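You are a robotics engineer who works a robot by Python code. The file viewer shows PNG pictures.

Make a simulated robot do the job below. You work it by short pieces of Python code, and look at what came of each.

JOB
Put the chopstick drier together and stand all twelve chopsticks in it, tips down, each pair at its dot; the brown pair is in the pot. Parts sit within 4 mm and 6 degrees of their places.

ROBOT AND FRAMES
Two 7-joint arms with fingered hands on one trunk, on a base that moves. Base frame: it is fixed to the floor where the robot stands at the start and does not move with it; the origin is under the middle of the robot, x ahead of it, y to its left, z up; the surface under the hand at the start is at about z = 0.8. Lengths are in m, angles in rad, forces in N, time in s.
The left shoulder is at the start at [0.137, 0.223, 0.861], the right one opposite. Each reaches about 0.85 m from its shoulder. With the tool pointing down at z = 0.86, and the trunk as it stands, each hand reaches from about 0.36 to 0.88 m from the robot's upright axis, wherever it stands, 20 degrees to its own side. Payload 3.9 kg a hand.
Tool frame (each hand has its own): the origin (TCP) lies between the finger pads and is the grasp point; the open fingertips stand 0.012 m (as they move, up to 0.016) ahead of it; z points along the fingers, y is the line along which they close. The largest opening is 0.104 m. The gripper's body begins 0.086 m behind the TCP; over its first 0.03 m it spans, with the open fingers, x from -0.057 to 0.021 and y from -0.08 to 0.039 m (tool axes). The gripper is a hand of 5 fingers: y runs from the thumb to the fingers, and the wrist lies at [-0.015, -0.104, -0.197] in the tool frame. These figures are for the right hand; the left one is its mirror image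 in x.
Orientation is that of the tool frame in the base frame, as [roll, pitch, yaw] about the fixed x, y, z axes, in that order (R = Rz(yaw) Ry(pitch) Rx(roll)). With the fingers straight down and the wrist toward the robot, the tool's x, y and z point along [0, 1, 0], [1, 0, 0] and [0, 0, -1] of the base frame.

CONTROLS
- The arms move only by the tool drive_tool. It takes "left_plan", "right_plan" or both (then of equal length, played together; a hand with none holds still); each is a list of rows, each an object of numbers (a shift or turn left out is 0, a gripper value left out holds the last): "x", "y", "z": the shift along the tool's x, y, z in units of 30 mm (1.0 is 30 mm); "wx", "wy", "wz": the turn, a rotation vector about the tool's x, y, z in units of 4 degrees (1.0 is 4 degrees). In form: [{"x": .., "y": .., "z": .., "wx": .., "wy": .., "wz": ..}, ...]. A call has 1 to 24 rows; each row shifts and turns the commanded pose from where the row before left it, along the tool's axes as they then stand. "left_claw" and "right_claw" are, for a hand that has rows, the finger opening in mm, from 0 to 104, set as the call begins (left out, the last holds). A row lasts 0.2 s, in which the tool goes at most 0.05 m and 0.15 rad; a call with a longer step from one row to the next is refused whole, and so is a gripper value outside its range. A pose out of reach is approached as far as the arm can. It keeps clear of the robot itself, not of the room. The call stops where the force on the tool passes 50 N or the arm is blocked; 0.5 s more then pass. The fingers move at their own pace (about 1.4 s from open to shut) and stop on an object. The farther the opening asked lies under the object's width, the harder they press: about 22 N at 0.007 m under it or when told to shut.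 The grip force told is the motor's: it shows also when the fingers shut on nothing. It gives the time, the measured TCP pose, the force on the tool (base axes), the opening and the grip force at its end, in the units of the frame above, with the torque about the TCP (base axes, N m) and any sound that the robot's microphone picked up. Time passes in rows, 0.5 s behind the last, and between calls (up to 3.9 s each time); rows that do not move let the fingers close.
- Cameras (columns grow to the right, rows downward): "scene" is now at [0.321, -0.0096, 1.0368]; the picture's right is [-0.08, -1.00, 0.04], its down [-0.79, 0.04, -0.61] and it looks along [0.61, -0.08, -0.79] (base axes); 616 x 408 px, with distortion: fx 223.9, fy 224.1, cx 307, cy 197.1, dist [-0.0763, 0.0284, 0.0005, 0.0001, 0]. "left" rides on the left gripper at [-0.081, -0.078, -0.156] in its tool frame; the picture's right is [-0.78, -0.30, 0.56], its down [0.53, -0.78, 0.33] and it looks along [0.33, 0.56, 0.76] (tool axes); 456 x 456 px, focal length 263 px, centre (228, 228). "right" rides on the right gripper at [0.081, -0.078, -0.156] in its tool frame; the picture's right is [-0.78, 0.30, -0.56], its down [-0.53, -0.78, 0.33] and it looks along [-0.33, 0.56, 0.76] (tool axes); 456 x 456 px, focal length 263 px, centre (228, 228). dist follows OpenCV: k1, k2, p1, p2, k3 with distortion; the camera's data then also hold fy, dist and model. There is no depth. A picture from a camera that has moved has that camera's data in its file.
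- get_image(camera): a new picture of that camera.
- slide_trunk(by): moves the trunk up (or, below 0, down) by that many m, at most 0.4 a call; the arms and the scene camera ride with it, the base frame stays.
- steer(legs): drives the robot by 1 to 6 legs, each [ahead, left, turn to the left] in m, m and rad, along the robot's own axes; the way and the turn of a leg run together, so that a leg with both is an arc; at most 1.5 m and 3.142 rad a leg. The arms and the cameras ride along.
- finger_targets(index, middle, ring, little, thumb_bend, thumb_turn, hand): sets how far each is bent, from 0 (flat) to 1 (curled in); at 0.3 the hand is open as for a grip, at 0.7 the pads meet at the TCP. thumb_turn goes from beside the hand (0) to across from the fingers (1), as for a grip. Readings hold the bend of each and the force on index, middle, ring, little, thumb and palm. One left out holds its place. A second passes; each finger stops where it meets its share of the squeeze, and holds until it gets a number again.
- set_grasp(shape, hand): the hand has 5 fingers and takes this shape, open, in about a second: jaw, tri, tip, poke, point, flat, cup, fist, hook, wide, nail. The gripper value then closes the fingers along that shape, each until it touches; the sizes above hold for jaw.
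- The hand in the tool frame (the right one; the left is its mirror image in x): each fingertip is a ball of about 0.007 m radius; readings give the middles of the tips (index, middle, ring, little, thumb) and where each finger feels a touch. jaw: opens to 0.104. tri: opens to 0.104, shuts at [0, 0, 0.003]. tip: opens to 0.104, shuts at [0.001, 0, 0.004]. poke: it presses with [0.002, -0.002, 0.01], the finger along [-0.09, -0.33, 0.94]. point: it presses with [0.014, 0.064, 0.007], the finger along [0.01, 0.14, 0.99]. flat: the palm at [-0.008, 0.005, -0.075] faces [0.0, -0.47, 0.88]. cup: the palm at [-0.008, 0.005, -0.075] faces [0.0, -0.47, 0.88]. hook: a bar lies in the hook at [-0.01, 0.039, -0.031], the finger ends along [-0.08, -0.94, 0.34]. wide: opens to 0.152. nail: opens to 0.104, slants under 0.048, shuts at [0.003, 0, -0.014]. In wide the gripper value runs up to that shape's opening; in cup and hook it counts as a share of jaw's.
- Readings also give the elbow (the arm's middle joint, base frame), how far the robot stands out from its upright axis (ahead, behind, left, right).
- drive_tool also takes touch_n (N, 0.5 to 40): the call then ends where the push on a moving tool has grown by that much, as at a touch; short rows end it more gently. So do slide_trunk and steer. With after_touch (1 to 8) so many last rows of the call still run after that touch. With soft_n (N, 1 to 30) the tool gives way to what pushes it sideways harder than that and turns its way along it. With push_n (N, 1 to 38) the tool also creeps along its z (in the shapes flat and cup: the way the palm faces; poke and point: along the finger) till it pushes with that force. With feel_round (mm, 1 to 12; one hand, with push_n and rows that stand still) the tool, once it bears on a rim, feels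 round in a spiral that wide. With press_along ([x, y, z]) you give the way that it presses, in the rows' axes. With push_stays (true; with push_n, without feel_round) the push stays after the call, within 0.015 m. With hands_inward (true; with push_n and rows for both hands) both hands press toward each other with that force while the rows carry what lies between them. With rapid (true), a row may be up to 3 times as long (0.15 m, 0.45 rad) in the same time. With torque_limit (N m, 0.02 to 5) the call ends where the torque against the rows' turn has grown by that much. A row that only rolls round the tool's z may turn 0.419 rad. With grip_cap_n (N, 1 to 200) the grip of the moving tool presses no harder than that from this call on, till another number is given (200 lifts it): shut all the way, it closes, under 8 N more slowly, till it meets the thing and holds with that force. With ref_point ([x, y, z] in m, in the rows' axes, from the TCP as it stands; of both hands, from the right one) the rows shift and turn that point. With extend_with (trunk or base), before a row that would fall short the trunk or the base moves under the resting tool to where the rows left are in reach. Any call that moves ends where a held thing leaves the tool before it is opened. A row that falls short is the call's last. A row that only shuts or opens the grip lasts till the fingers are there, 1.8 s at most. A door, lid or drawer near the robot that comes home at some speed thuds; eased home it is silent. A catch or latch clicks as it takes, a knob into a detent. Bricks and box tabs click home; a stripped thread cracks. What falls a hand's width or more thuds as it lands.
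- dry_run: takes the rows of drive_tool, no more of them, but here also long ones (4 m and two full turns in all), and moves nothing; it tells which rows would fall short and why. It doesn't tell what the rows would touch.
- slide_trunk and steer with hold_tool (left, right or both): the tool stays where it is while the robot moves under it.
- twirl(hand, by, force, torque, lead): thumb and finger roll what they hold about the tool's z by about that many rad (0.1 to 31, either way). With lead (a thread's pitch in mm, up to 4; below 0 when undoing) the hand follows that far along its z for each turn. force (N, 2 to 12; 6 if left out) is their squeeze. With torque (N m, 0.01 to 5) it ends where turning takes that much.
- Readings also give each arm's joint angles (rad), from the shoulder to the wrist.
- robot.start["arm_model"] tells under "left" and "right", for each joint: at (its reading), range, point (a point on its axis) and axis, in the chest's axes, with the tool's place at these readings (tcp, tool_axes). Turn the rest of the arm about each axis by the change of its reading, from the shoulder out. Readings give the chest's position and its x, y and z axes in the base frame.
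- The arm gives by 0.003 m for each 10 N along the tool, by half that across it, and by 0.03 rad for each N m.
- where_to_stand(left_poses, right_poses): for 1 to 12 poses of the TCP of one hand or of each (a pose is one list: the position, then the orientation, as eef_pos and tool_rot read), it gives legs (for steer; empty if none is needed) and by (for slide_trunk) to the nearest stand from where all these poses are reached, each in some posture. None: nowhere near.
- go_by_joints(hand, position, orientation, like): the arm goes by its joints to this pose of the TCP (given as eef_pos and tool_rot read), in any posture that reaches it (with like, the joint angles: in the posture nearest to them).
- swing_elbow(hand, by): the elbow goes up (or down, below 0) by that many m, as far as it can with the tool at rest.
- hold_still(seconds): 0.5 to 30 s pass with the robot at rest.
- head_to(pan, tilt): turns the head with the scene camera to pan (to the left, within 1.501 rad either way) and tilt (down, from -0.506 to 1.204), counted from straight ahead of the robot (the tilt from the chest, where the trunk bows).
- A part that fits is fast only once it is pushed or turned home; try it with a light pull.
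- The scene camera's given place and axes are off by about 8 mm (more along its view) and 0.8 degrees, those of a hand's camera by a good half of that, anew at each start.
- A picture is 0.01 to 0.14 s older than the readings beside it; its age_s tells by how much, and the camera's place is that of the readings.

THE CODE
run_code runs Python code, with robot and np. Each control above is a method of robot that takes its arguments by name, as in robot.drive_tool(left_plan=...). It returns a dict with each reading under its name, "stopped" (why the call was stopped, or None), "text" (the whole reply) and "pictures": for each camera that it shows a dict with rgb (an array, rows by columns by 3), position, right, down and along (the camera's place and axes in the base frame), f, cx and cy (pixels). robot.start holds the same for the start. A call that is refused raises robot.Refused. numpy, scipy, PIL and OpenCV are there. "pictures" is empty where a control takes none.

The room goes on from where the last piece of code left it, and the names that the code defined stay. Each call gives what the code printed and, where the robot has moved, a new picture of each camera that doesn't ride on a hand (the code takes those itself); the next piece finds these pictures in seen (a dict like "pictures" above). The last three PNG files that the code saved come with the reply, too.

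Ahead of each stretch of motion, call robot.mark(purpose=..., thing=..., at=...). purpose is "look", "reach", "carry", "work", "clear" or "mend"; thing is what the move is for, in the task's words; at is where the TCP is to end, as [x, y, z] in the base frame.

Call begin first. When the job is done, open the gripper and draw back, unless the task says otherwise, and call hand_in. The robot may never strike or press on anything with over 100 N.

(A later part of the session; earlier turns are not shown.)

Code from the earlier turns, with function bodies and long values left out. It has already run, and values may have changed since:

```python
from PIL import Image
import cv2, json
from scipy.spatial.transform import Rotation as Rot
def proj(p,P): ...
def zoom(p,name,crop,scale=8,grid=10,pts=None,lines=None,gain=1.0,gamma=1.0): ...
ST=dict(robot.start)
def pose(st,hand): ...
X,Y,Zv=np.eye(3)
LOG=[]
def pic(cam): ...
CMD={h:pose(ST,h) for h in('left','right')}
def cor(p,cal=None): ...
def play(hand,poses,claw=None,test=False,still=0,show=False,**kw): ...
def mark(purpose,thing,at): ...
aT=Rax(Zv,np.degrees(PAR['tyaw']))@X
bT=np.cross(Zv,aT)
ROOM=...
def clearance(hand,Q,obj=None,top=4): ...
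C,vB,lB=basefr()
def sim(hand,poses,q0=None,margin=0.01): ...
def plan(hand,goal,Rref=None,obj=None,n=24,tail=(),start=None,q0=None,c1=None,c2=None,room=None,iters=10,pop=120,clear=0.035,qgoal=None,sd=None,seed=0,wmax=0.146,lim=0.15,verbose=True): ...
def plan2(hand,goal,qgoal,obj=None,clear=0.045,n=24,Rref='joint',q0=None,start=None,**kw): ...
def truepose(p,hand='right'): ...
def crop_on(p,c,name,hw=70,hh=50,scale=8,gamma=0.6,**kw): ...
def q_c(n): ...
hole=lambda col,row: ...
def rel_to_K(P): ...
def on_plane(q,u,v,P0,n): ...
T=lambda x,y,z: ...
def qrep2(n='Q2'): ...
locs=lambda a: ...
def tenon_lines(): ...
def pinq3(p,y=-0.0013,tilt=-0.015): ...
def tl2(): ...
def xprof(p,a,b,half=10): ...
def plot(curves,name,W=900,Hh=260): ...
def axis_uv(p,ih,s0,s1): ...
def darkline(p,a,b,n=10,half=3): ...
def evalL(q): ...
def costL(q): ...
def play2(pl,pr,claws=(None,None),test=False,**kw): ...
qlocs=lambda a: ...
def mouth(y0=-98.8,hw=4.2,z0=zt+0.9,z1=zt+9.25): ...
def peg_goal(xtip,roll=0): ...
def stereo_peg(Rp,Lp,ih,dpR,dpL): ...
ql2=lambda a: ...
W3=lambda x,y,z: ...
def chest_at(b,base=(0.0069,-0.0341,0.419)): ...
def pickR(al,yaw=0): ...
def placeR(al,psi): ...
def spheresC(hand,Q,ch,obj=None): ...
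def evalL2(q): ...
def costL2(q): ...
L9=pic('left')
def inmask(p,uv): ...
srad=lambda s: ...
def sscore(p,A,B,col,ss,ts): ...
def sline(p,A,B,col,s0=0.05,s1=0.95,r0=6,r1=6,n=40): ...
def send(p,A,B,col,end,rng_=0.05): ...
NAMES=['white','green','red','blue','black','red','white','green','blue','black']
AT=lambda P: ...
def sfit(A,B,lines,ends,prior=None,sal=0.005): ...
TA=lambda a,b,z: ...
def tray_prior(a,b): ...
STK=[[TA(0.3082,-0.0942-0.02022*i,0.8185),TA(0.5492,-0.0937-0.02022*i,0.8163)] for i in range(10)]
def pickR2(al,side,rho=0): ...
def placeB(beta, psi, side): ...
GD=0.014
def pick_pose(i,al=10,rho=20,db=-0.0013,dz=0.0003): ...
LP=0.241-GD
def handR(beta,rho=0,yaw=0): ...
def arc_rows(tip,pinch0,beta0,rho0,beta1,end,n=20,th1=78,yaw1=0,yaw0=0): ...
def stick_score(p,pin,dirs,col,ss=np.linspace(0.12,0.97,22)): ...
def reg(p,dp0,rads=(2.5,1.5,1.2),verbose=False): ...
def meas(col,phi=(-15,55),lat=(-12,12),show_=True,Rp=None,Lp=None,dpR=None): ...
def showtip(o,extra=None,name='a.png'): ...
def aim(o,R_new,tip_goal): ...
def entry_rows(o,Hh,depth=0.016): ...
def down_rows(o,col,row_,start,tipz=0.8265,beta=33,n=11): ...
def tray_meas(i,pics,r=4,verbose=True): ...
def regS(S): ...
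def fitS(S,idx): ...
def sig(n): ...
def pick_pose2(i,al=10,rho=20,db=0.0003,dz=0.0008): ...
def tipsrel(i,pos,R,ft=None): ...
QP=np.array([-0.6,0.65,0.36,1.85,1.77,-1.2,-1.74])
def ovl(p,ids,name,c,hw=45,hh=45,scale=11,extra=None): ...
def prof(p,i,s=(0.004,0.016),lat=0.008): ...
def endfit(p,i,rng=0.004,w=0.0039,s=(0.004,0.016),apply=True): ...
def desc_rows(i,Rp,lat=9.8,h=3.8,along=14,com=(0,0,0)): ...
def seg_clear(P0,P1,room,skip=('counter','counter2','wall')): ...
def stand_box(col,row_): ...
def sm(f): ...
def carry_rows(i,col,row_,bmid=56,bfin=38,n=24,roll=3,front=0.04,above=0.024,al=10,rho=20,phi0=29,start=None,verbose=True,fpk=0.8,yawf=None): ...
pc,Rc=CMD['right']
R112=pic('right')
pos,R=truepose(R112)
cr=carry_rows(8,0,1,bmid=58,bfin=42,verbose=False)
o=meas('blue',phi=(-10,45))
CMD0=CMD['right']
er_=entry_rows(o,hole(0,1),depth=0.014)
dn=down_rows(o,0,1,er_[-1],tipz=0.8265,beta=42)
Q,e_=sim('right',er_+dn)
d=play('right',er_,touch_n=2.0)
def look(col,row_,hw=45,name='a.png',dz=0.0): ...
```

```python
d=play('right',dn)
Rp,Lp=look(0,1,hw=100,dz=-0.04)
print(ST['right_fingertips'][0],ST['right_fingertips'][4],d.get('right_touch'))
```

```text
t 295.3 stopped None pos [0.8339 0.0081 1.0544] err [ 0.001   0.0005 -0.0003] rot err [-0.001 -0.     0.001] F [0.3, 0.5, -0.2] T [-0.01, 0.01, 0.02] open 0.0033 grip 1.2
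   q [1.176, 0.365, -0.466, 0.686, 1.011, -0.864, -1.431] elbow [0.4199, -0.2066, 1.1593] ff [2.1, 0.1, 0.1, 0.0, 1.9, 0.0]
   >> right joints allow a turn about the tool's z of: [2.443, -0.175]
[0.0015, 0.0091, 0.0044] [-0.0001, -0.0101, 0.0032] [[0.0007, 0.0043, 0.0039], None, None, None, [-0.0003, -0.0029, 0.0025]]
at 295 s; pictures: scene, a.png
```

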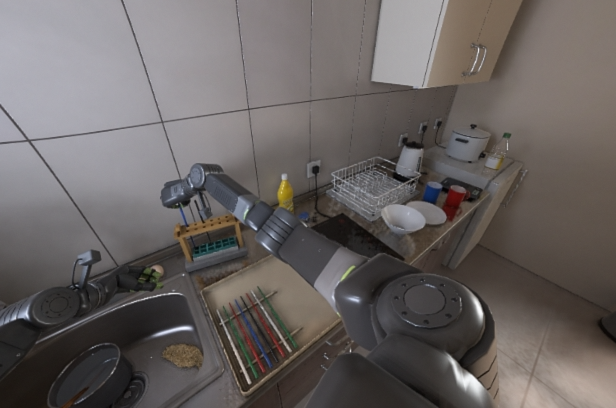

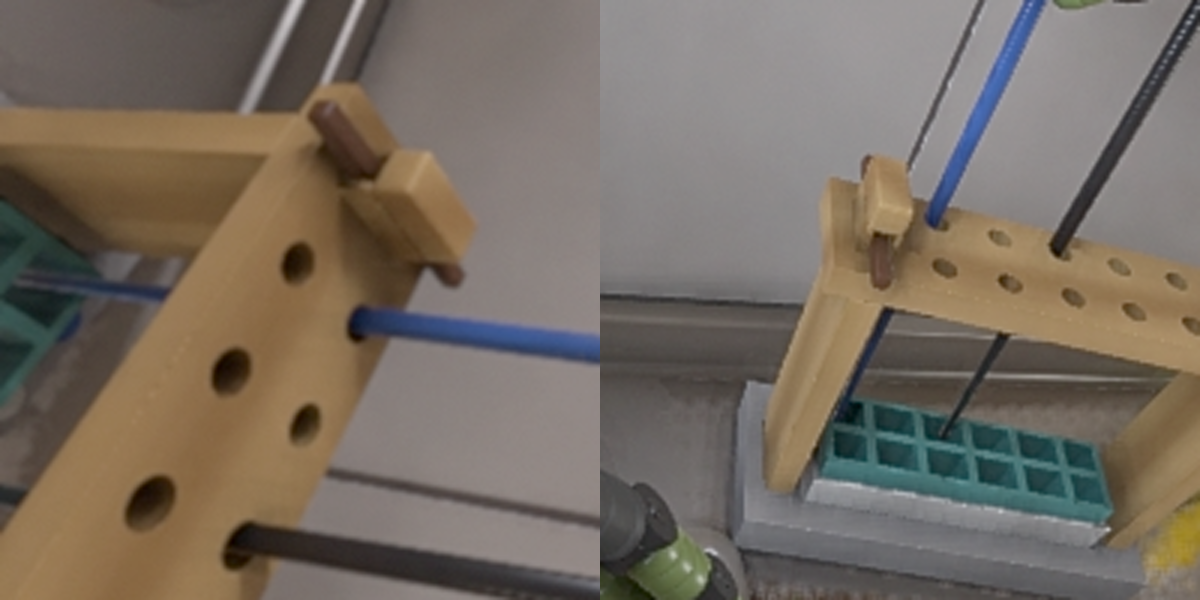

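```python
def plan_return(col,row_,i,n=20,claw_rows=3,up=0.028,back=0.022,**kw):
    ROOM['s%d%s'%(col,'b' if row_==1 else 'f')]=stand_box(col,row_)
    pp,Rp_=pick_pose2(i,db=-0.002,dz=0.001,**kw); pp=pp+0.0015*aT; hov=(pp+0.022*Zv,Rp_); pc,Rc=CMD['right']
    clr=[(pc,Rc)]*claw_rows+[(pc+f*(up*Zv-back*vB),Rc) for f in(0.2,0.55,1.0)]
    Q,er=sim('right',clr)
    ps=plan2('right',hov,QP,None,clear=0.04,n=n,q0=Q[-1],start=clr[-1])
    print(clearance('right',plan.last[4][:8],None,4),'j6 max',plan.last[4][:,5].max().round(2))
    return clr,ps,pp
def do_return(name,i,clr,ps,pp,claw0=14):
    mark('clear',name+' chopstick',clr[-1][0]); d=play('right',clr,claw=claw0)
    if d['stopped']: return
    mark('reach',NAMES[i]+' chopstick',pp); d=play('right',ps,claw=8)
    return hover_look(i)
def hover_look(i):
    Rp=pic('right'); Lp=pic('left'); ids=[k for k in range(max(0,i-3),i+1)]
    dl=[endfit(Rp,k,rng=0.003,apply=False) for k in ids]
    ovl(Rp,ids,'a.png',STK[i][0]+0.01*aT+0.012*bT,hw=40,hh=40,scale=11)
    Image.fromarray(cv2.resize(Lp['rgb'][:,200:],None,fx=2,fy=2,interpolation=cv2.INTER_CUBIC)).save('b.png')
    pos,R=truepose(Rp); print('pic-cmd',((pos-CMD['right'][0])*1e3).round(1),'read-cmd',((pose(ST,'right')[0]-CMD['right'][0])*1e3).round(1),tipsrel(i,pos,R).tolist(),ST['right_fingertips'][0],ST['right_fingertips'][4])
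    return Rp,Lp,dl
clr,ps,pp=plan_return(0,1,7)
```

```text
cost 0.68 {'err': 0.0, 'margin': 0.559, 'dp': 0.037, 'dw': 0.077, 'dq': 0.132, 'length': 0.554, 'turn': 0.731, 'clear': 0.003} q end [-0.59  0.66  0.31  1.95  1.71 -1.14 -1.6 ] x [-0.1  -0.04 -0.04  0.19  0.07  0.13 -0.04  0.13 -0.05  0.41]
   tcp [[0.8, 0.01, 1.08], [0.73, -0.03, 1.05], [0.64, -0.07, 1.01], [0.53, -0.12, 0.95], [0.42, -0.17, 0.89]] elbow z [1.15 1.12 1.09 1.06 1.04 1.03 1.04] [(0.003, 'counter', 'hand0', 19), (0.007, 's0b', 'hand0', 0), (0.034, 's2b', 'hand0', 0)]
[(0.007, 's0b', 'hand0', 0), (0.034, 's2b', 'hand0', 0), (0.078, 'postL', 'hand0', 2), (0.082, 'plate', 'hand0', 3)] j6 max -0.99
at 295 s; pictures: none, as the robot has not moved
```

```python
Rh,Lh,dl=do_return('blue',7,clr,ps,pp)
```

```text
t 298.9 stopped None pos [0.8103 0.0079 1.0834] err [-0.0007 -0.0015  0.0007] rot err [-0.003 -0.002  0.003] F [-0.9, 0.7, -0.5] T [0.03, 0.01, 0.01] open 0.0116 grip 0.1
   q [1.129, 0.422, -0.48, 0.911, 0.948, -0.953, -1.258] elbow [0.4171, -0.2288, 1.1488] ff [0.0, 0.0, 0.0, 0.0, 0.0, 0.0]
   >> right joints allow a turn about the tool's z of: [2.618, -0.524]
t 304.0 stopped None pos [ 0.3557 -0.1889  0.8441] err [ 0.0012  0.0011 -0.0001] rot err [ 0.001  0.001 -0.   ] F [0.5, 0.1, 0.1] T [-0.02, 0.0, 0.02] open 0.0058 grip 0.0
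   q [-0.569, 0.632, 0.321, 1.951, 1.691, -1.164, -1.597] elbow [0.0796, -0.4596, 1.0326] ff [0.1, 0.0, 0.0, 0.0, 0.0, 0.1]
   >> right joints allow a turn about the tool's z of: [1.571, -3.665]
4 black perp -0.6 half width 3.8 -> left -1.0 mm score 4.9
5 red perp -0.3 half width 3.8 -> left -0.5 mm score 4.5
6 white perp -0.6 half width 4.3 -> left -0.9 mm score 4.7
7 green perp 0.2 half width 3.8 -> left 0.3 mm score 4.3
pic-cmd [ 0.3  1.1 -0.4] read-cmd [ 1.2  1.1 -0.1] [[15.4, 9.2, 24.9], [16.5, -13.1, 18.4]] [0.0011, 0.0103, 0.0042] [-0.0003, -0.0129, 0.0029]
at 304 s; pictures: scene, a.png, b.png
```

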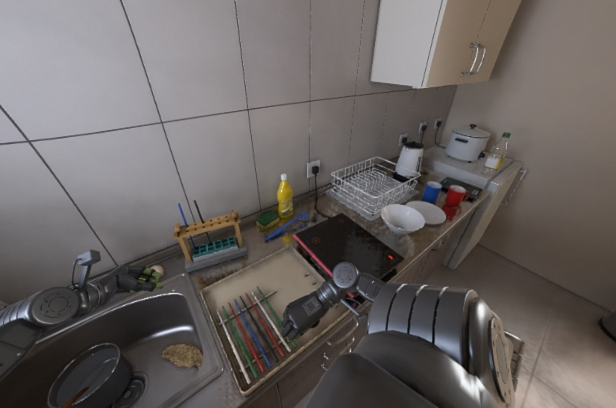

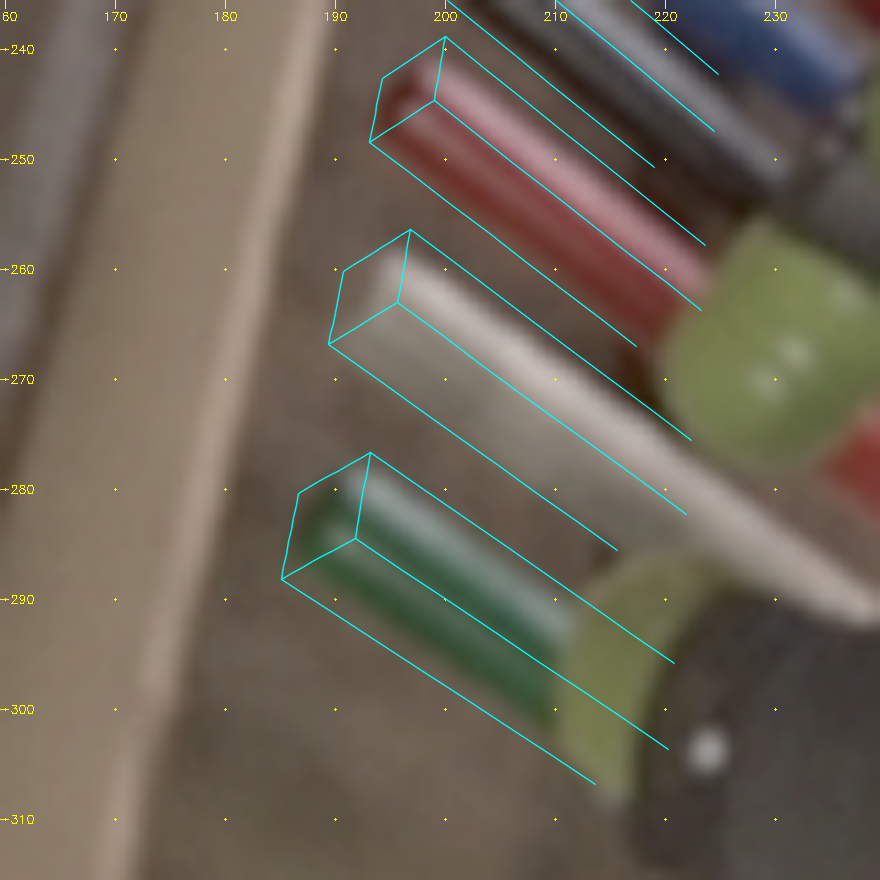

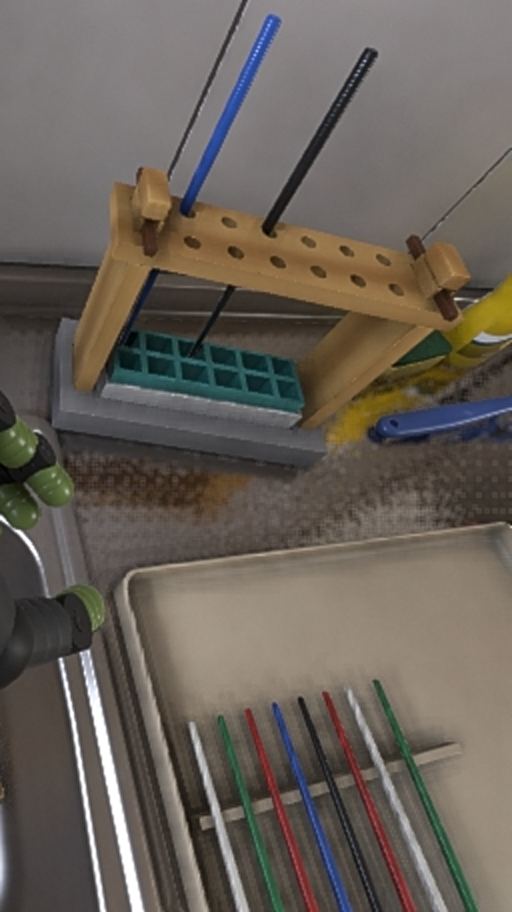

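```python
def do_desc(i,Rh,**kw):
    ds=desc_rows(i,Rh,**kw); d=play('right',ds,touch_n=2.5); Rp=pic('right'); Lp=pic('left')
    pos,R=truepose(Rp); print(tipsrel(i,pos,R).tolist(),d.get('right_touch'))
    ovl(Rp,list(range(max(0,i-2),i+1)),'a.png',STK[i][0]+0.012*aT+0.008*bT,hw=42,hh=36,scale=10)
    Lp['dp']=L9['dp'].copy(); crop_on(Lp,TA(0.51,-0.165,0.816),'b.png',hw=85,hh=65,scale=5)
    return Rp,Lp
Rd,Ld=do_desc(7,Rh,lat=8.9,h=4.0,com=(-0.7,-0.7,0.4))
```

```text
shift [ -0.7   0.4 -21.3] thumb then [ 15.1 -13.4  -2.5]
t 305.4 stopped None pos [ 0.3554 -0.189   0.823 ] err [0.0019 0.0007 0.0001] rot err [ 0.002 -0.002 -0.006] F [0.3, -1.2, 0.3] T [-0.03, 0.02, -0.02] open 0.0058 grip 0.1
   q [-0.553, 0.609, 0.288, 1.892, 1.684, -1.159, -1.656] elbow [0.0783, -0.4547, 1.0267] ff [0.1, 0.0, 0.0, 0.2, 0.1, 0.1]
   >> right joints allow a turn about the tool's z of: [1.571, -3.84]
[[14.2, 7.9, 3.1], [15.4, -14.4, -3.4]] None
at 305 s; pictures: scene, a.png, b.png
```

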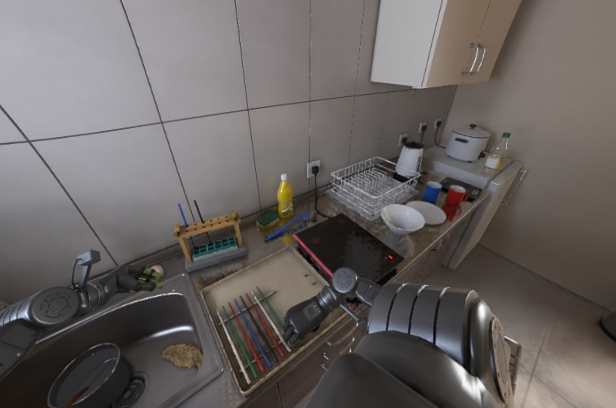

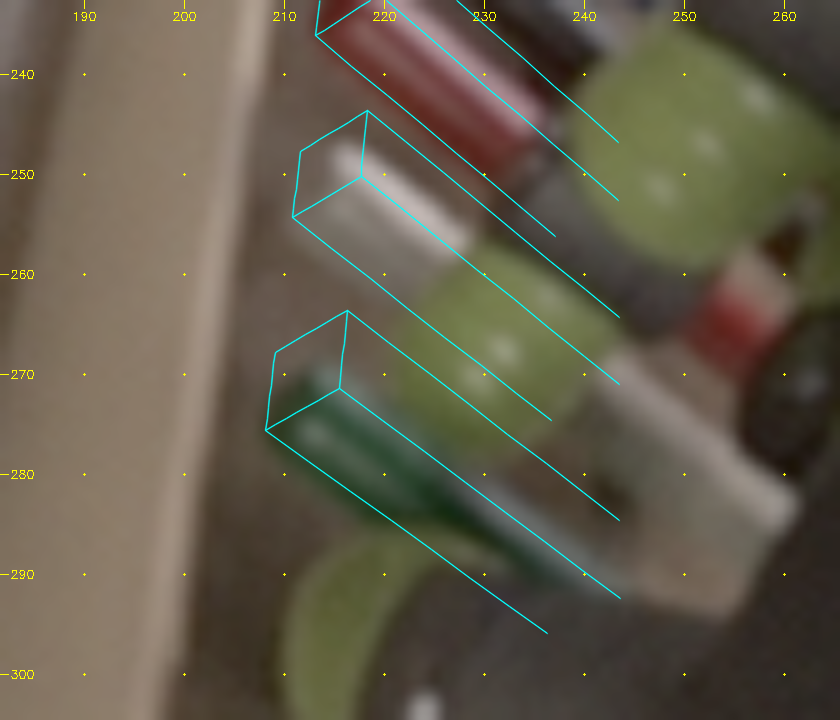

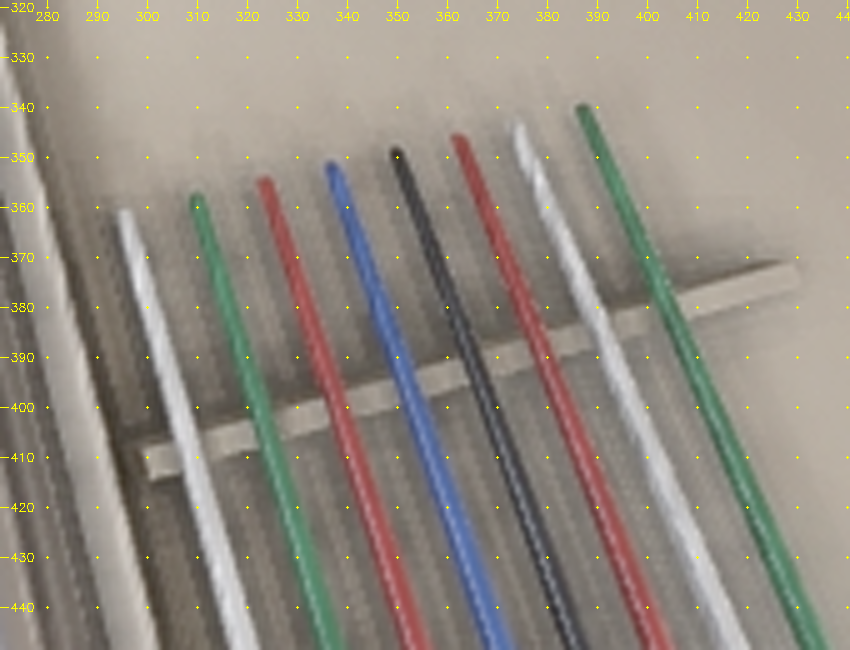

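```python
def do_close(i,up=0.0):
    pc,Rc=CMD['right']
    d=play('right',[(pc+up*Zv,Rc)],claw=0,still=4,grip_cap_n=3)
    Rp=pic('right'); Lp=pic('left'); pos,R=truepose(Rp); print(ST['right_fingertips'][0],ST['right_fingertips'][4],tipsrel(i,pos,R).tolist(),d.get('right_touch'))
    ovl(Rp,list(range(max(0,i-1),i+1)),'a.png',STK[i][0]+0.012*aT+0.008*bT,hw=42,hh=36,scale=8)
    Lp['dp']=L9['dp'].copy(); crop_on(Lp,TA(0.51,-0.165,0.816),'b.png',hw=85,hh=65,scale=4)
    return Rp,Lp
_=do_close(7)
cr=carry_rows(7,4,1,bmid=56,bfin=33,phi0=39,front=0.025,above=0.024)
play('right',cr,test=True)
```

```text
t 306.6 stopped None pos [ 0.3552 -0.1892  0.8231] err [0.0017 0.0005 0.0002] rot err [ 0.002 -0.001 -0.001] F [-0.7, 0.3, 1.4] T [-0.03, 0.0, -0.04] open 0.0026 grip 3.1
   q [-0.555, 0.609, 0.29, 1.894, 1.684, -1.159, -1.656] elbow [0.0783, -0.4547, 1.0267] ff [2.8, 0.0, 0.0, 0.0, 2.9, 0.0]
   >> right joints allow a turn about the tool's z of: [1.571, -3.84]
[0.001, 0.0085, 0.004] [0.0, -0.0101, 0.0023] [[14.0, 6.0, 2.8], [14.7, -12.1, -1.8]] [[0.0008, 0.0038, 0.0027], None, None, None, [-0.0002, -0.0041, 0.0036]]
phimax 22 end phi 0 tip K [-73.6 -41.1  21.3] min clear (0.04825571988699028, 'plate')
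phimax 29 end phi 6 tip K [-49.5 -41.2  22.5] min clear (0.027161303945223494, 'plate')
phimax 42 end phi 19 tip K [  0.7 -41.9  33.5] min clear (0.027424916751836628, 'plate')
err 0.0000 margin 0.20 dq 0.20 dw 0.120 dp 0.032 q end [ 1.22  0.69 -0.43  1.26  1.13 -1.43 -1.03] j6 max -1.11 beta [10, 10, 10, 10, 10, 11, 13, 16, 20, 25, 30, 36, 41, 46, 50, 53, 55, 56, 52, 45, 39, 34, 33, 33]
24 rows: every row is in reach
at 307 s; pictures: scene, a.png, b.png
```

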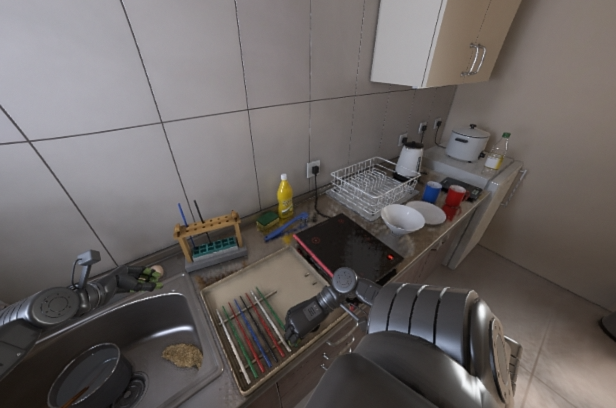

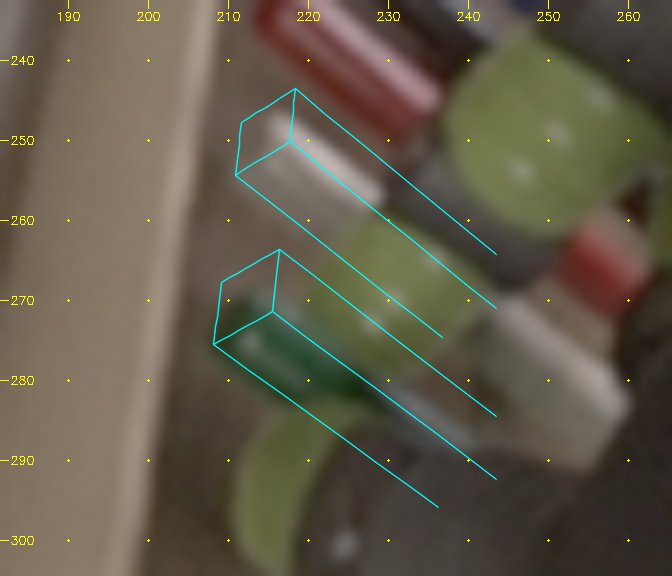

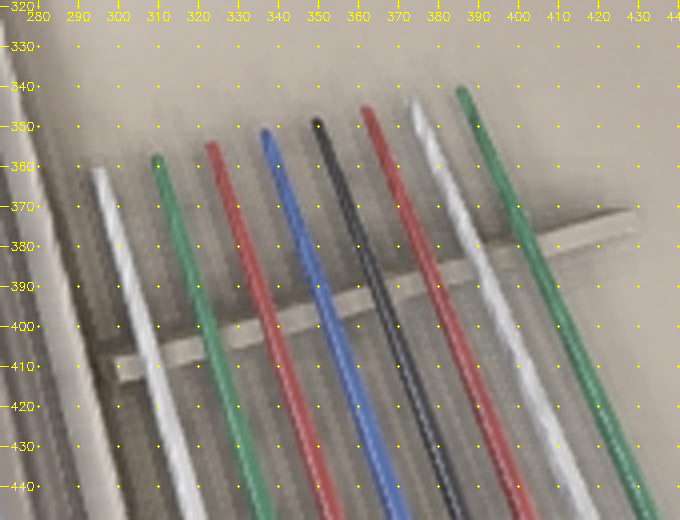

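```python
def do_carry(name,col,row_,cr,phi=(-10,45)):
    mark('carry',name+' chopstick',hole(col,row_)+[0,0,0.1])
    d=play('right',cr,grip_cap_n=1.3)
    print(ST['right_fingertips'][0],ST['right_fingertips'][4],d.get('right_touch'))
    o=meas(name,phi=phi); print('hole K',rel_to_K(hole(col,row_))[:2])
    Image.fromarray(np.hstack([o['Rp']['rgb'],o['Lp']['rgb']])).save('b.png')
    return o
o=do_carry('green',4,1,cr)
```

```text
t 312.4 stopped None pos [ 0.7315 -0.0961  1.2104] err [ 0.0003 -0.0021 -0.0005] rot err [0.003 0.001 0.   ] F [0.3, 0.2, -0.1] T [-0.04, 0.01, 0.0] open 0.0025 grip 0.9
   q [1.208, 0.702, -0.412, 1.293, 1.133, -1.436, -1.019] elbow [0.4171, -0.3146, 1.1903] ff [1.6, 0.0, 0.0, 0.0, 1.5, 0.0]
   >> right joints allow a turn about the tool's z of: [4.014, -1.222]
[0.0011, 0.0078, 0.0041] [-0.0001, -0.009, 0.0035] [[0.0014, 0.0032, 0.0039], None, None, None, [-0.0003, -0.0031, 0.0031]]
tip K [-42.  -46.9  17.1] phi 8.4 lat -2.3 gd 13.1 ih tip [ 97.6 -21.9 208.9] scores 149.0 33.0 ends [('l', 1.0)] res 1.5 dpR [ 0.1  0.6 -0.6 -0.1 -4.4  2.4]
hole K [ 13.9 -42.2]
at 312 s; pictures: scene, a.png, b.png
```

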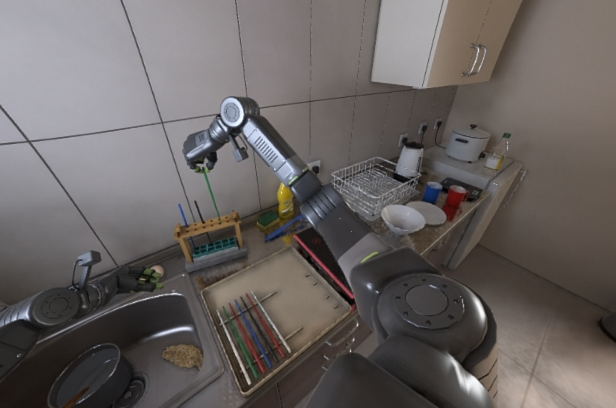

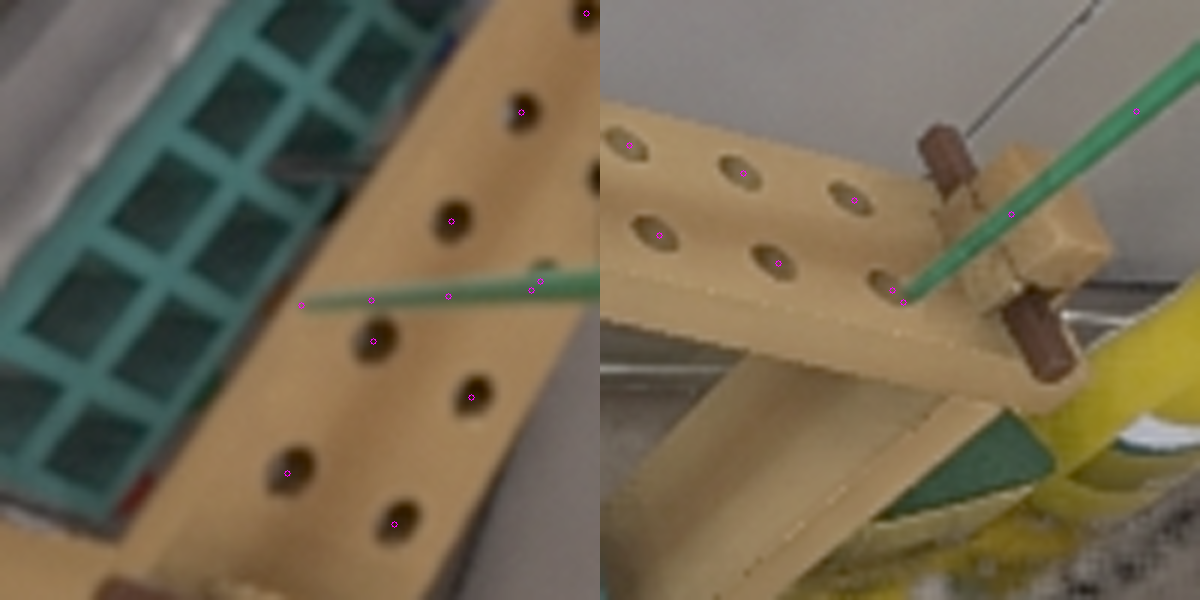

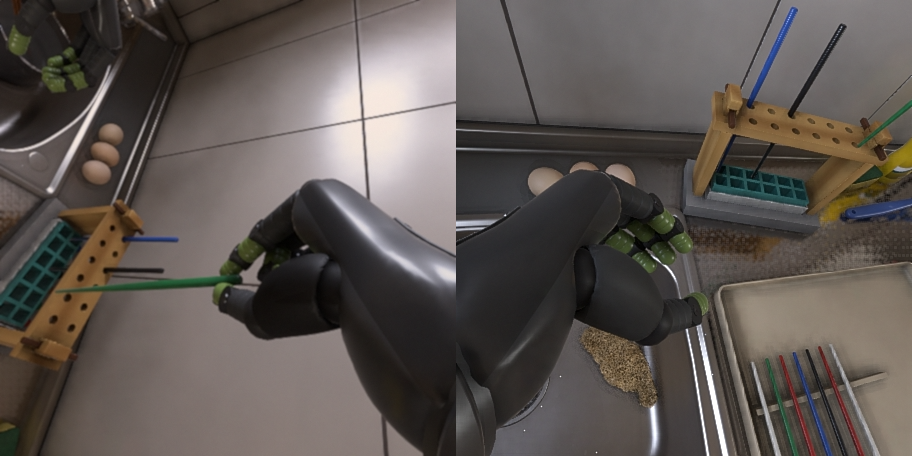

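```python
def do_entry(o,col,row_,tipz,beta,depth=0.014,go=True):
    global CMD0
    CMD0=CMD['right']; er_=entry_rows(o,hole(col,row_),depth=depth); dn=down_rows(o,col,row_,er_[-1],tipz=tipz,beta=beta)
    Q,e_=sim('right',er_+dn); print('err',e_.max().round(4),'q end',Q[-1].round(2),'end',dn[-1][0].round(4),clearance('right',Q[-1:],None,3))
    t=play('right',er_+dn,test=True)
    if go and 'every row is in reach' in t:
        d=play('right',er_,touch_n=2.0); look(col,row_)
    return dn
dn=do_entry(o,4,1,0.8265,33)
```

```text
err 0.0 q end [ 1.2   0.54 -0.39  0.62  1.19 -1.09 -1.56] end [ 0.8256 -0.1061  1.0572] [(0.015, 's2b', 'hand1', 0), (0.067, 's0b', 'hand1', 0), (0.072, 'postR', 'hand0', 0)]
17 rows: every row is in reach
t 315.9 stopped None pos [ 0.7882 -0.0949  1.1802] err [-0.0006 -0.0007  0.0001] rot err [0.003 0.001 0.001] F [-1.7, 0.1, 0.8] T [0.0, 0.01, -0.01] open 0.003 grip 1.2
   q [1.29, 0.609, -0.44, 0.955, 1.114, -1.326, -1.237] elbow [0.4277, -0.2857, 1.2084] ff [0.8, 0.1, 0.0, 0.0, 0.9, 0.0]
   >> right joints allow a turn about the tool's z of: [3.142, -0.524]
at 316 s; pictures: scene, a.png
```

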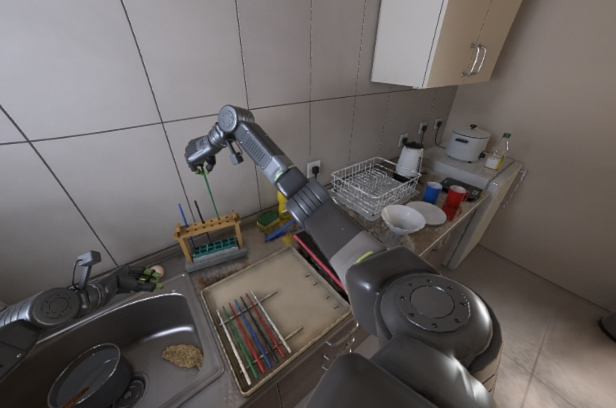

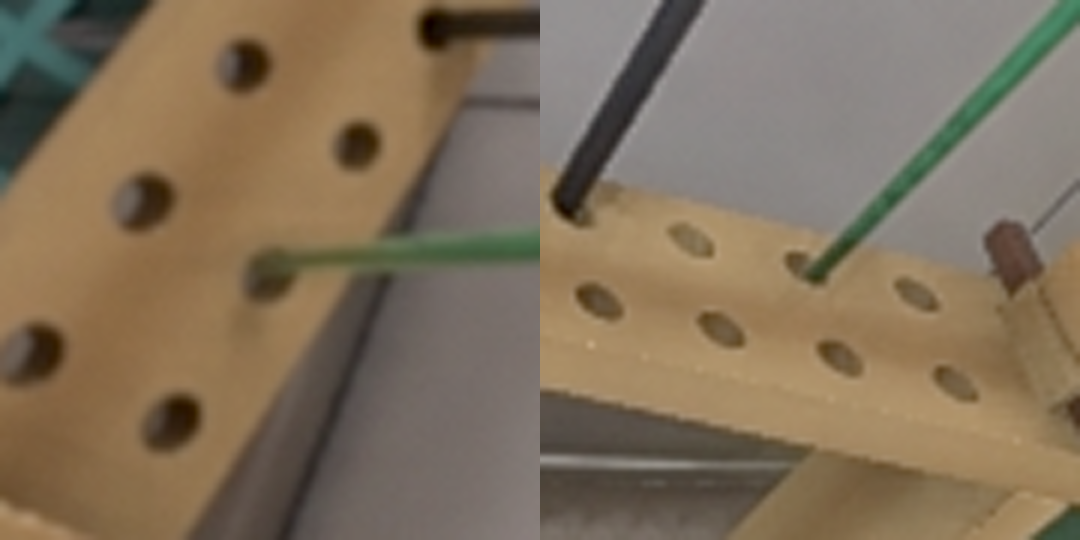

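```python
def inhand_cmp(o,name='a.png'):
    Rp=pic('right'); a=np.vstack([o['Rp']['rgb'][255:320,40:260],Rp['rgb'][255:320,40:260]])
    Image.fromarray(cv2.resize(((a/255.)**0.7*255).astype(np.uint8),None,fx=5,fy=5,interpolation=cv2.INTER_CUBIC)).save(name)
inhand_cmp(o); print(ST['right_fingertips'][0],ST['right_fingertips'][4],LOG[-1].get('right_touch'))
```

```text
[0.0011, 0.0078, 0.0041] [-0.0001, -0.009, 0.0035] [[0.0011, 0.0043, 0.0037], None, None, None, [-0.0003, -0.0028, 0.0029]]
at 316 s; pictures: a.png
```

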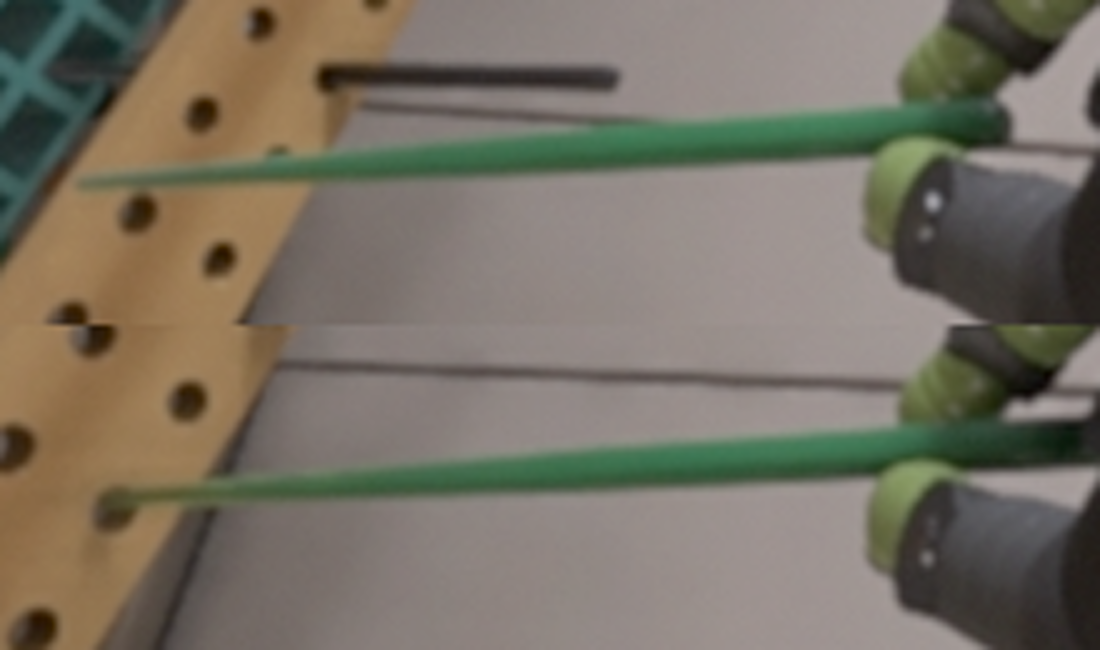

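```python
o_prev=o
def meas_gd(col,gd,**kw):
    global GD,LP
    g0=GD; GD=gd; LP=0.241-gd
    try: return meas(col,**kw)
    finally: GD=g0; LP=0.241-g0
o=meas_gd('green',0.027,phi=(-5,20))
ims=[]
for p in(o['Rp'],o['Lp']):
    uv=proj(cor(p),hole(4,1))[0]; u_,v_=int(uv[0]),int(uv[1])
    ring=[hole(4,1)+0.0051*(np.cos(t)*vB+np.sin(t)*lB) for t in np.linspace(0,2*np.pi,13)]
    ims.append(zoom(cor(p),None,(u_-14,v_-14,u_+14,v_+14),20,grid=0,gamma=0.7,pts=ring+[o['B']]))
Image.fromarray(np.hstack(ims)).save('b.png')
print((o['Lp']['dp']*1e3).round(1),(o_prev['Lp']['dp']*1e3).round(1),(L9['dp']*1e3).round(1), o['pos']-CMD['right'][0], o_prev['pos']-CMD0[0])
print(Rot.from_matrix(o['R']@CMD['right'][1].T).as_rotvec(),Rot.from_matrix(o_prev['R']@CMD0[1].T).as_rotvec())
```

```text
tip K [  9.3 -41.3   1.6] phi 7.5 lat -2.4 gd 29.1 ih tip [ 93.9 -20.1 192.9] scores 127.0 103.0 ends [('r', 1.4), ('l', -3.9)] res 2.2 dpR [ 0.1  0.5  0.5  0.4 -3.8  1.2]
[-1.2  0.1  2.4  2.2 -3.2 -3.2] [-1.3  0.2  2.3  2.2 -3.4 -3.5] [-0.1  0.3  2.2  2.4 -3.8 -0.8] [-0.0003  0.0009  0.0009] [-0.0001  0.0002  0.0009]
[ 0.0027 -0.0036  0.0017] [ 0.0038 -0.0048  0.0019]
at 316 s; pictures: a.png, b.png
```

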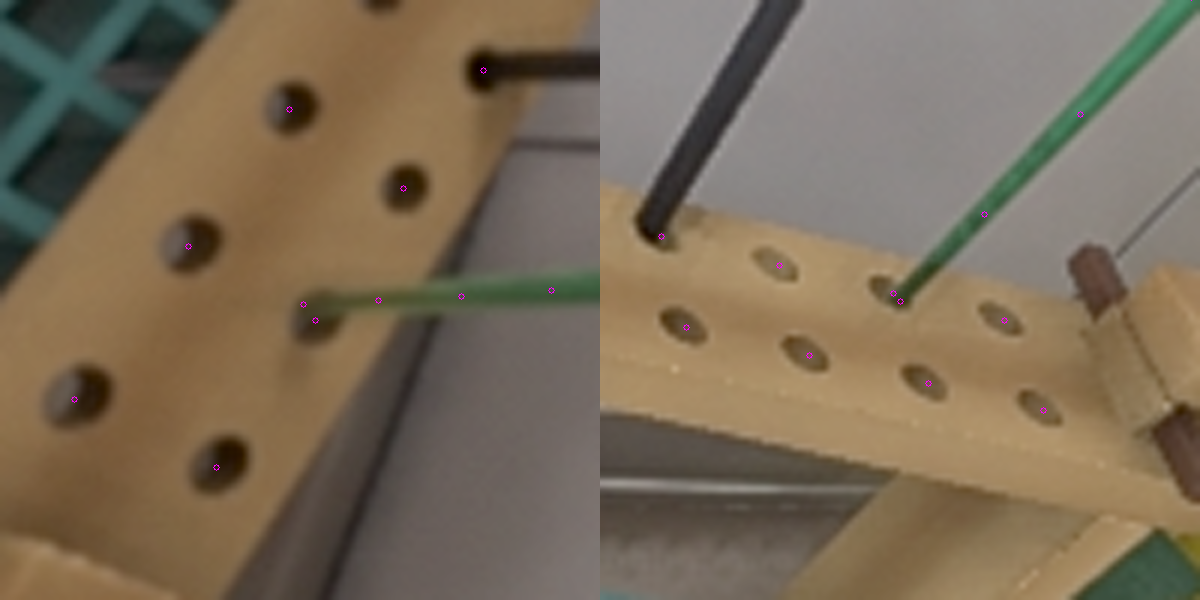

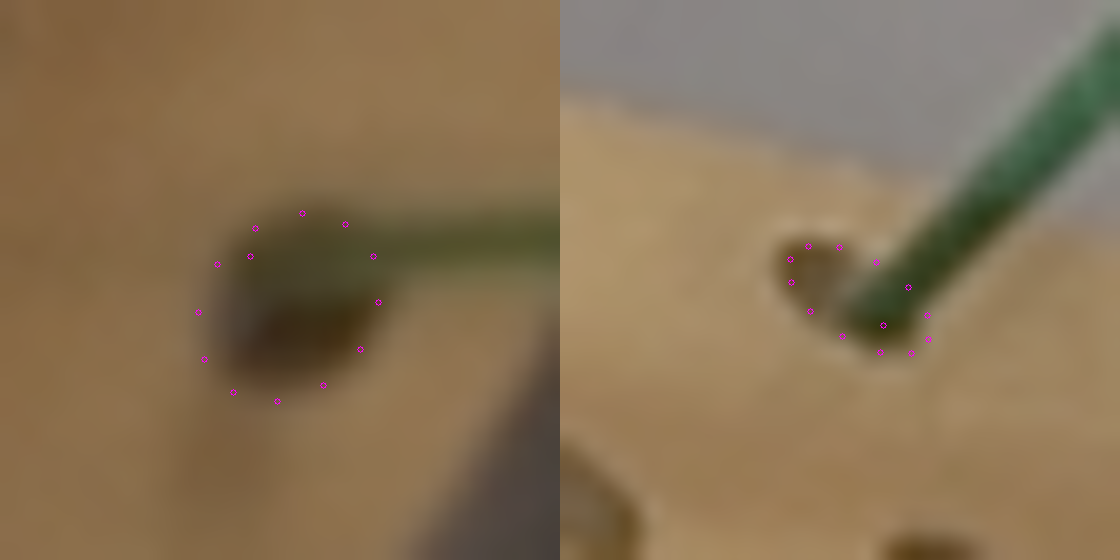

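```python
mark('mend','green chopstick',hole(4,1)+[-0.025,0.01,0.21])
pc,Rc=CMD['right']; D=(hole(4,1)-o['B'])*[1,1,0]
print(D)
d=play('right',[(pc+0.003*Zv+0.1*D,Rc),(pc+0.004*Zv+0.8*D,Rc),(pc+0.004*Zv+D,Rc)])
o=meas_gd('green',0.028,phi=(-5,20))
def ringview(o,col,row_,name='b.png',hw=16):
    ims=[]; H=hole(col,row_)
    for p in(o['Rp'],o['Lp']):
        uv=proj(cor(p),H)[0]; u_,v_=int(uv[0]),int(uv[1])
        ring=[H+0.0051*(np.cos(t)*vB+np.sin(t)*lB) for t in np.linspace(0,2*np.pi,13)]
        ims.append(zoom(cor(p),None,(u_-hw+5,v_-hw-3,u_+hw+5,v_+hw-3),16,grid=0,gamma=0.7,pts=ring+[o['B']-s*o['e'] for s in(0,0.005,0.01,0.015)]))
    Image.fromarray(np.hstack(ims)).save(name)
ringview(o,4,1)
```

```text
[ 0.0046 -0.0012 -0.    ]
t 317.0 stopped None pos [ 0.7937 -0.096   1.1836] err [ 0.0003 -0.0006 -0.0005] rot err [0.003 0.001 0.   ] F [0.7, 0.2, 0.2] T [-0.01, 0.03, -0.02] open 0.0016 grip 1.2
   q [1.314, 0.6, -0.442, 0.911, 1.112, -1.326, -1.26] elbow [0.4274, -0.281, 1.212] ff [1.0, 0.0, 0.1, 0.1, 1.0, 0.0]
   >> right joints allow a turn about the tool's z of: [3.142, -0.349]
tip K [  7.  -33.2   5.7] phi 5.6 lat 0.1 gd 30.1 ih tip [100.2 -10.7 188.5] scores 126.0 100.0 ends [('r', 3.6), ('l', -3.9)] res 3.5 dpR [ 0.1  0.1  0.2  0.  -2.9  0. ]
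at 317 s; pictures: scene, a.png, b.png
```

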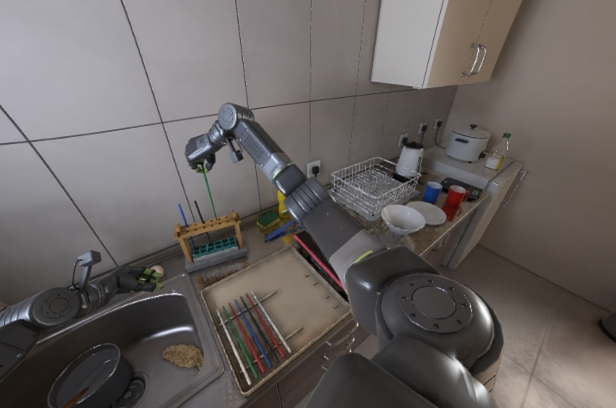

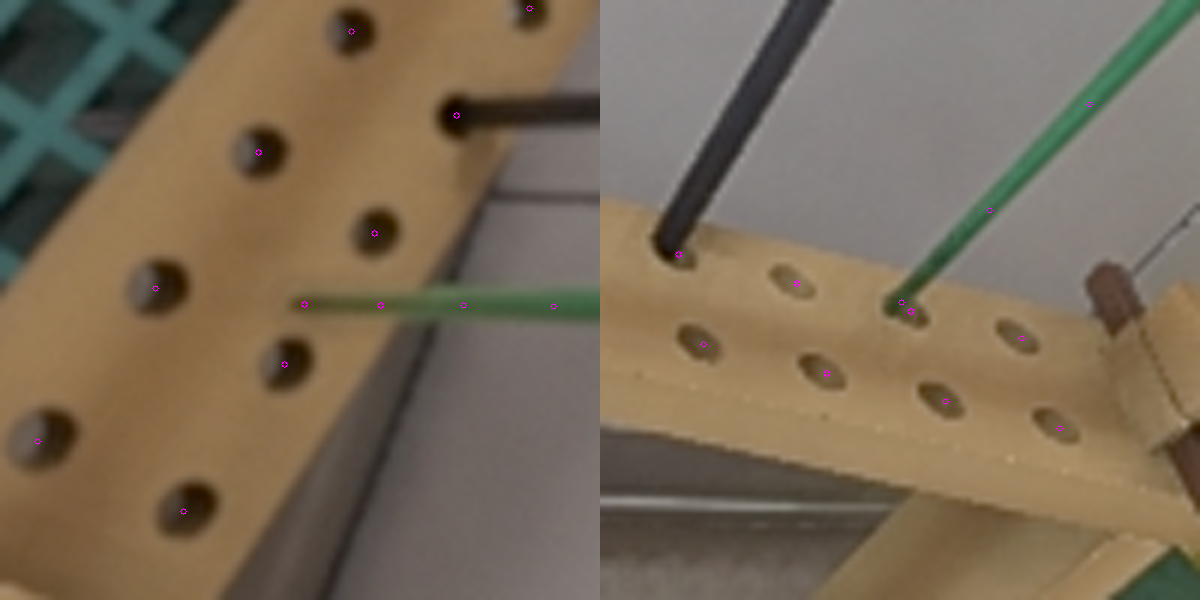

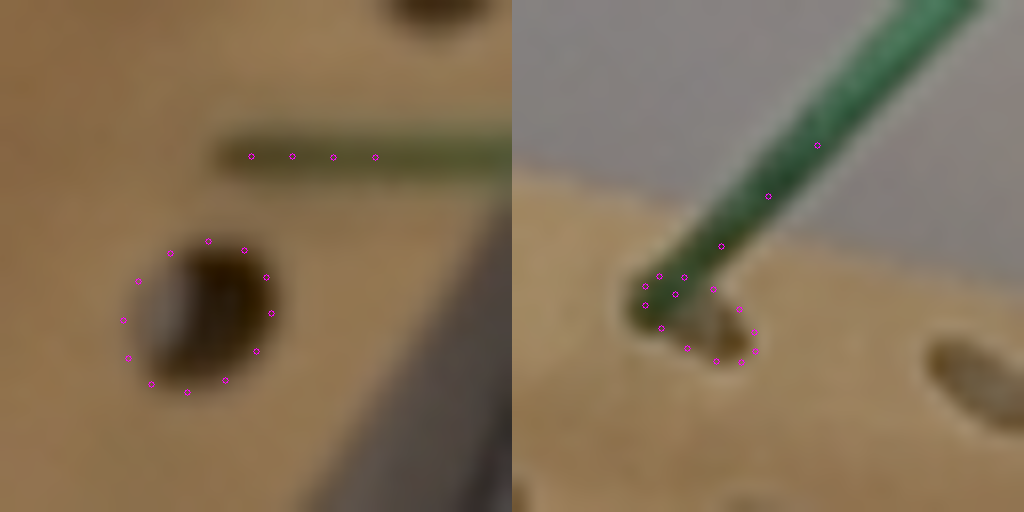

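```python
o=meas_gd('green',0.026,phi=(-5,20),show_=False)
pc,Rc=CMD['right']; D=(hole(4,1)-o['B'])*[1,1,0]
d=play('right',[(pc+0.003*Zv+0.1*D,Rc),(pc+0.005*Zv+0.6*D,Rc),(pc+0.005*Zv+D,Rc)],still=1,grip_cap_n=2.5)
o=meas_gd('green',0.026,phi=(-5,20)); ringview(o,4,1)
```

```text
tip K [  7.2 -33.1   5.1] phi 5.6 lat 0.2 gd 29.3 ih tip [100.4 -10.6 189.1] scores 122.0 106.0 ends [('r', 1.7), ('l', -5.5)] res 3.2 dpR [ 0.   0.   0.2  0.3 -2.9 -0.1]
t 318.0 stopped None pos [ 0.7984 -0.1066  1.1879] err [-0.001  -0.0016 -0.0012] rot err [0.003 0.001 0.001] F [-0.2, 0.1, 0.8] T [-0.03, -0.03, 0.0] open 0.002 grip 2.5
   q [1.34, 0.602, -0.438, 0.862, 1.117, -1.332, -1.299] elbow [0.43, -0.2791, 1.2186] ff [1.6, 0.1, 0.0, 0.0, 1.6, 0.1]
   >> right joints allow a turn about the tool's z of: [3.142, -0.349]
tip K [ 12.4 -49.6   5.7] phi 5.2 lat -1.6 gd 26.0 ih tip [102.7 -17.8 191.3] scores 111.0 100.0 ends [('r', -0.5), ('l', 0.0)] res 1.5 dpR [ 0.2  0.1  0.2  1.4 -2.2  0.1]
at 318 s; pictures: scene, a.png, b.png
```

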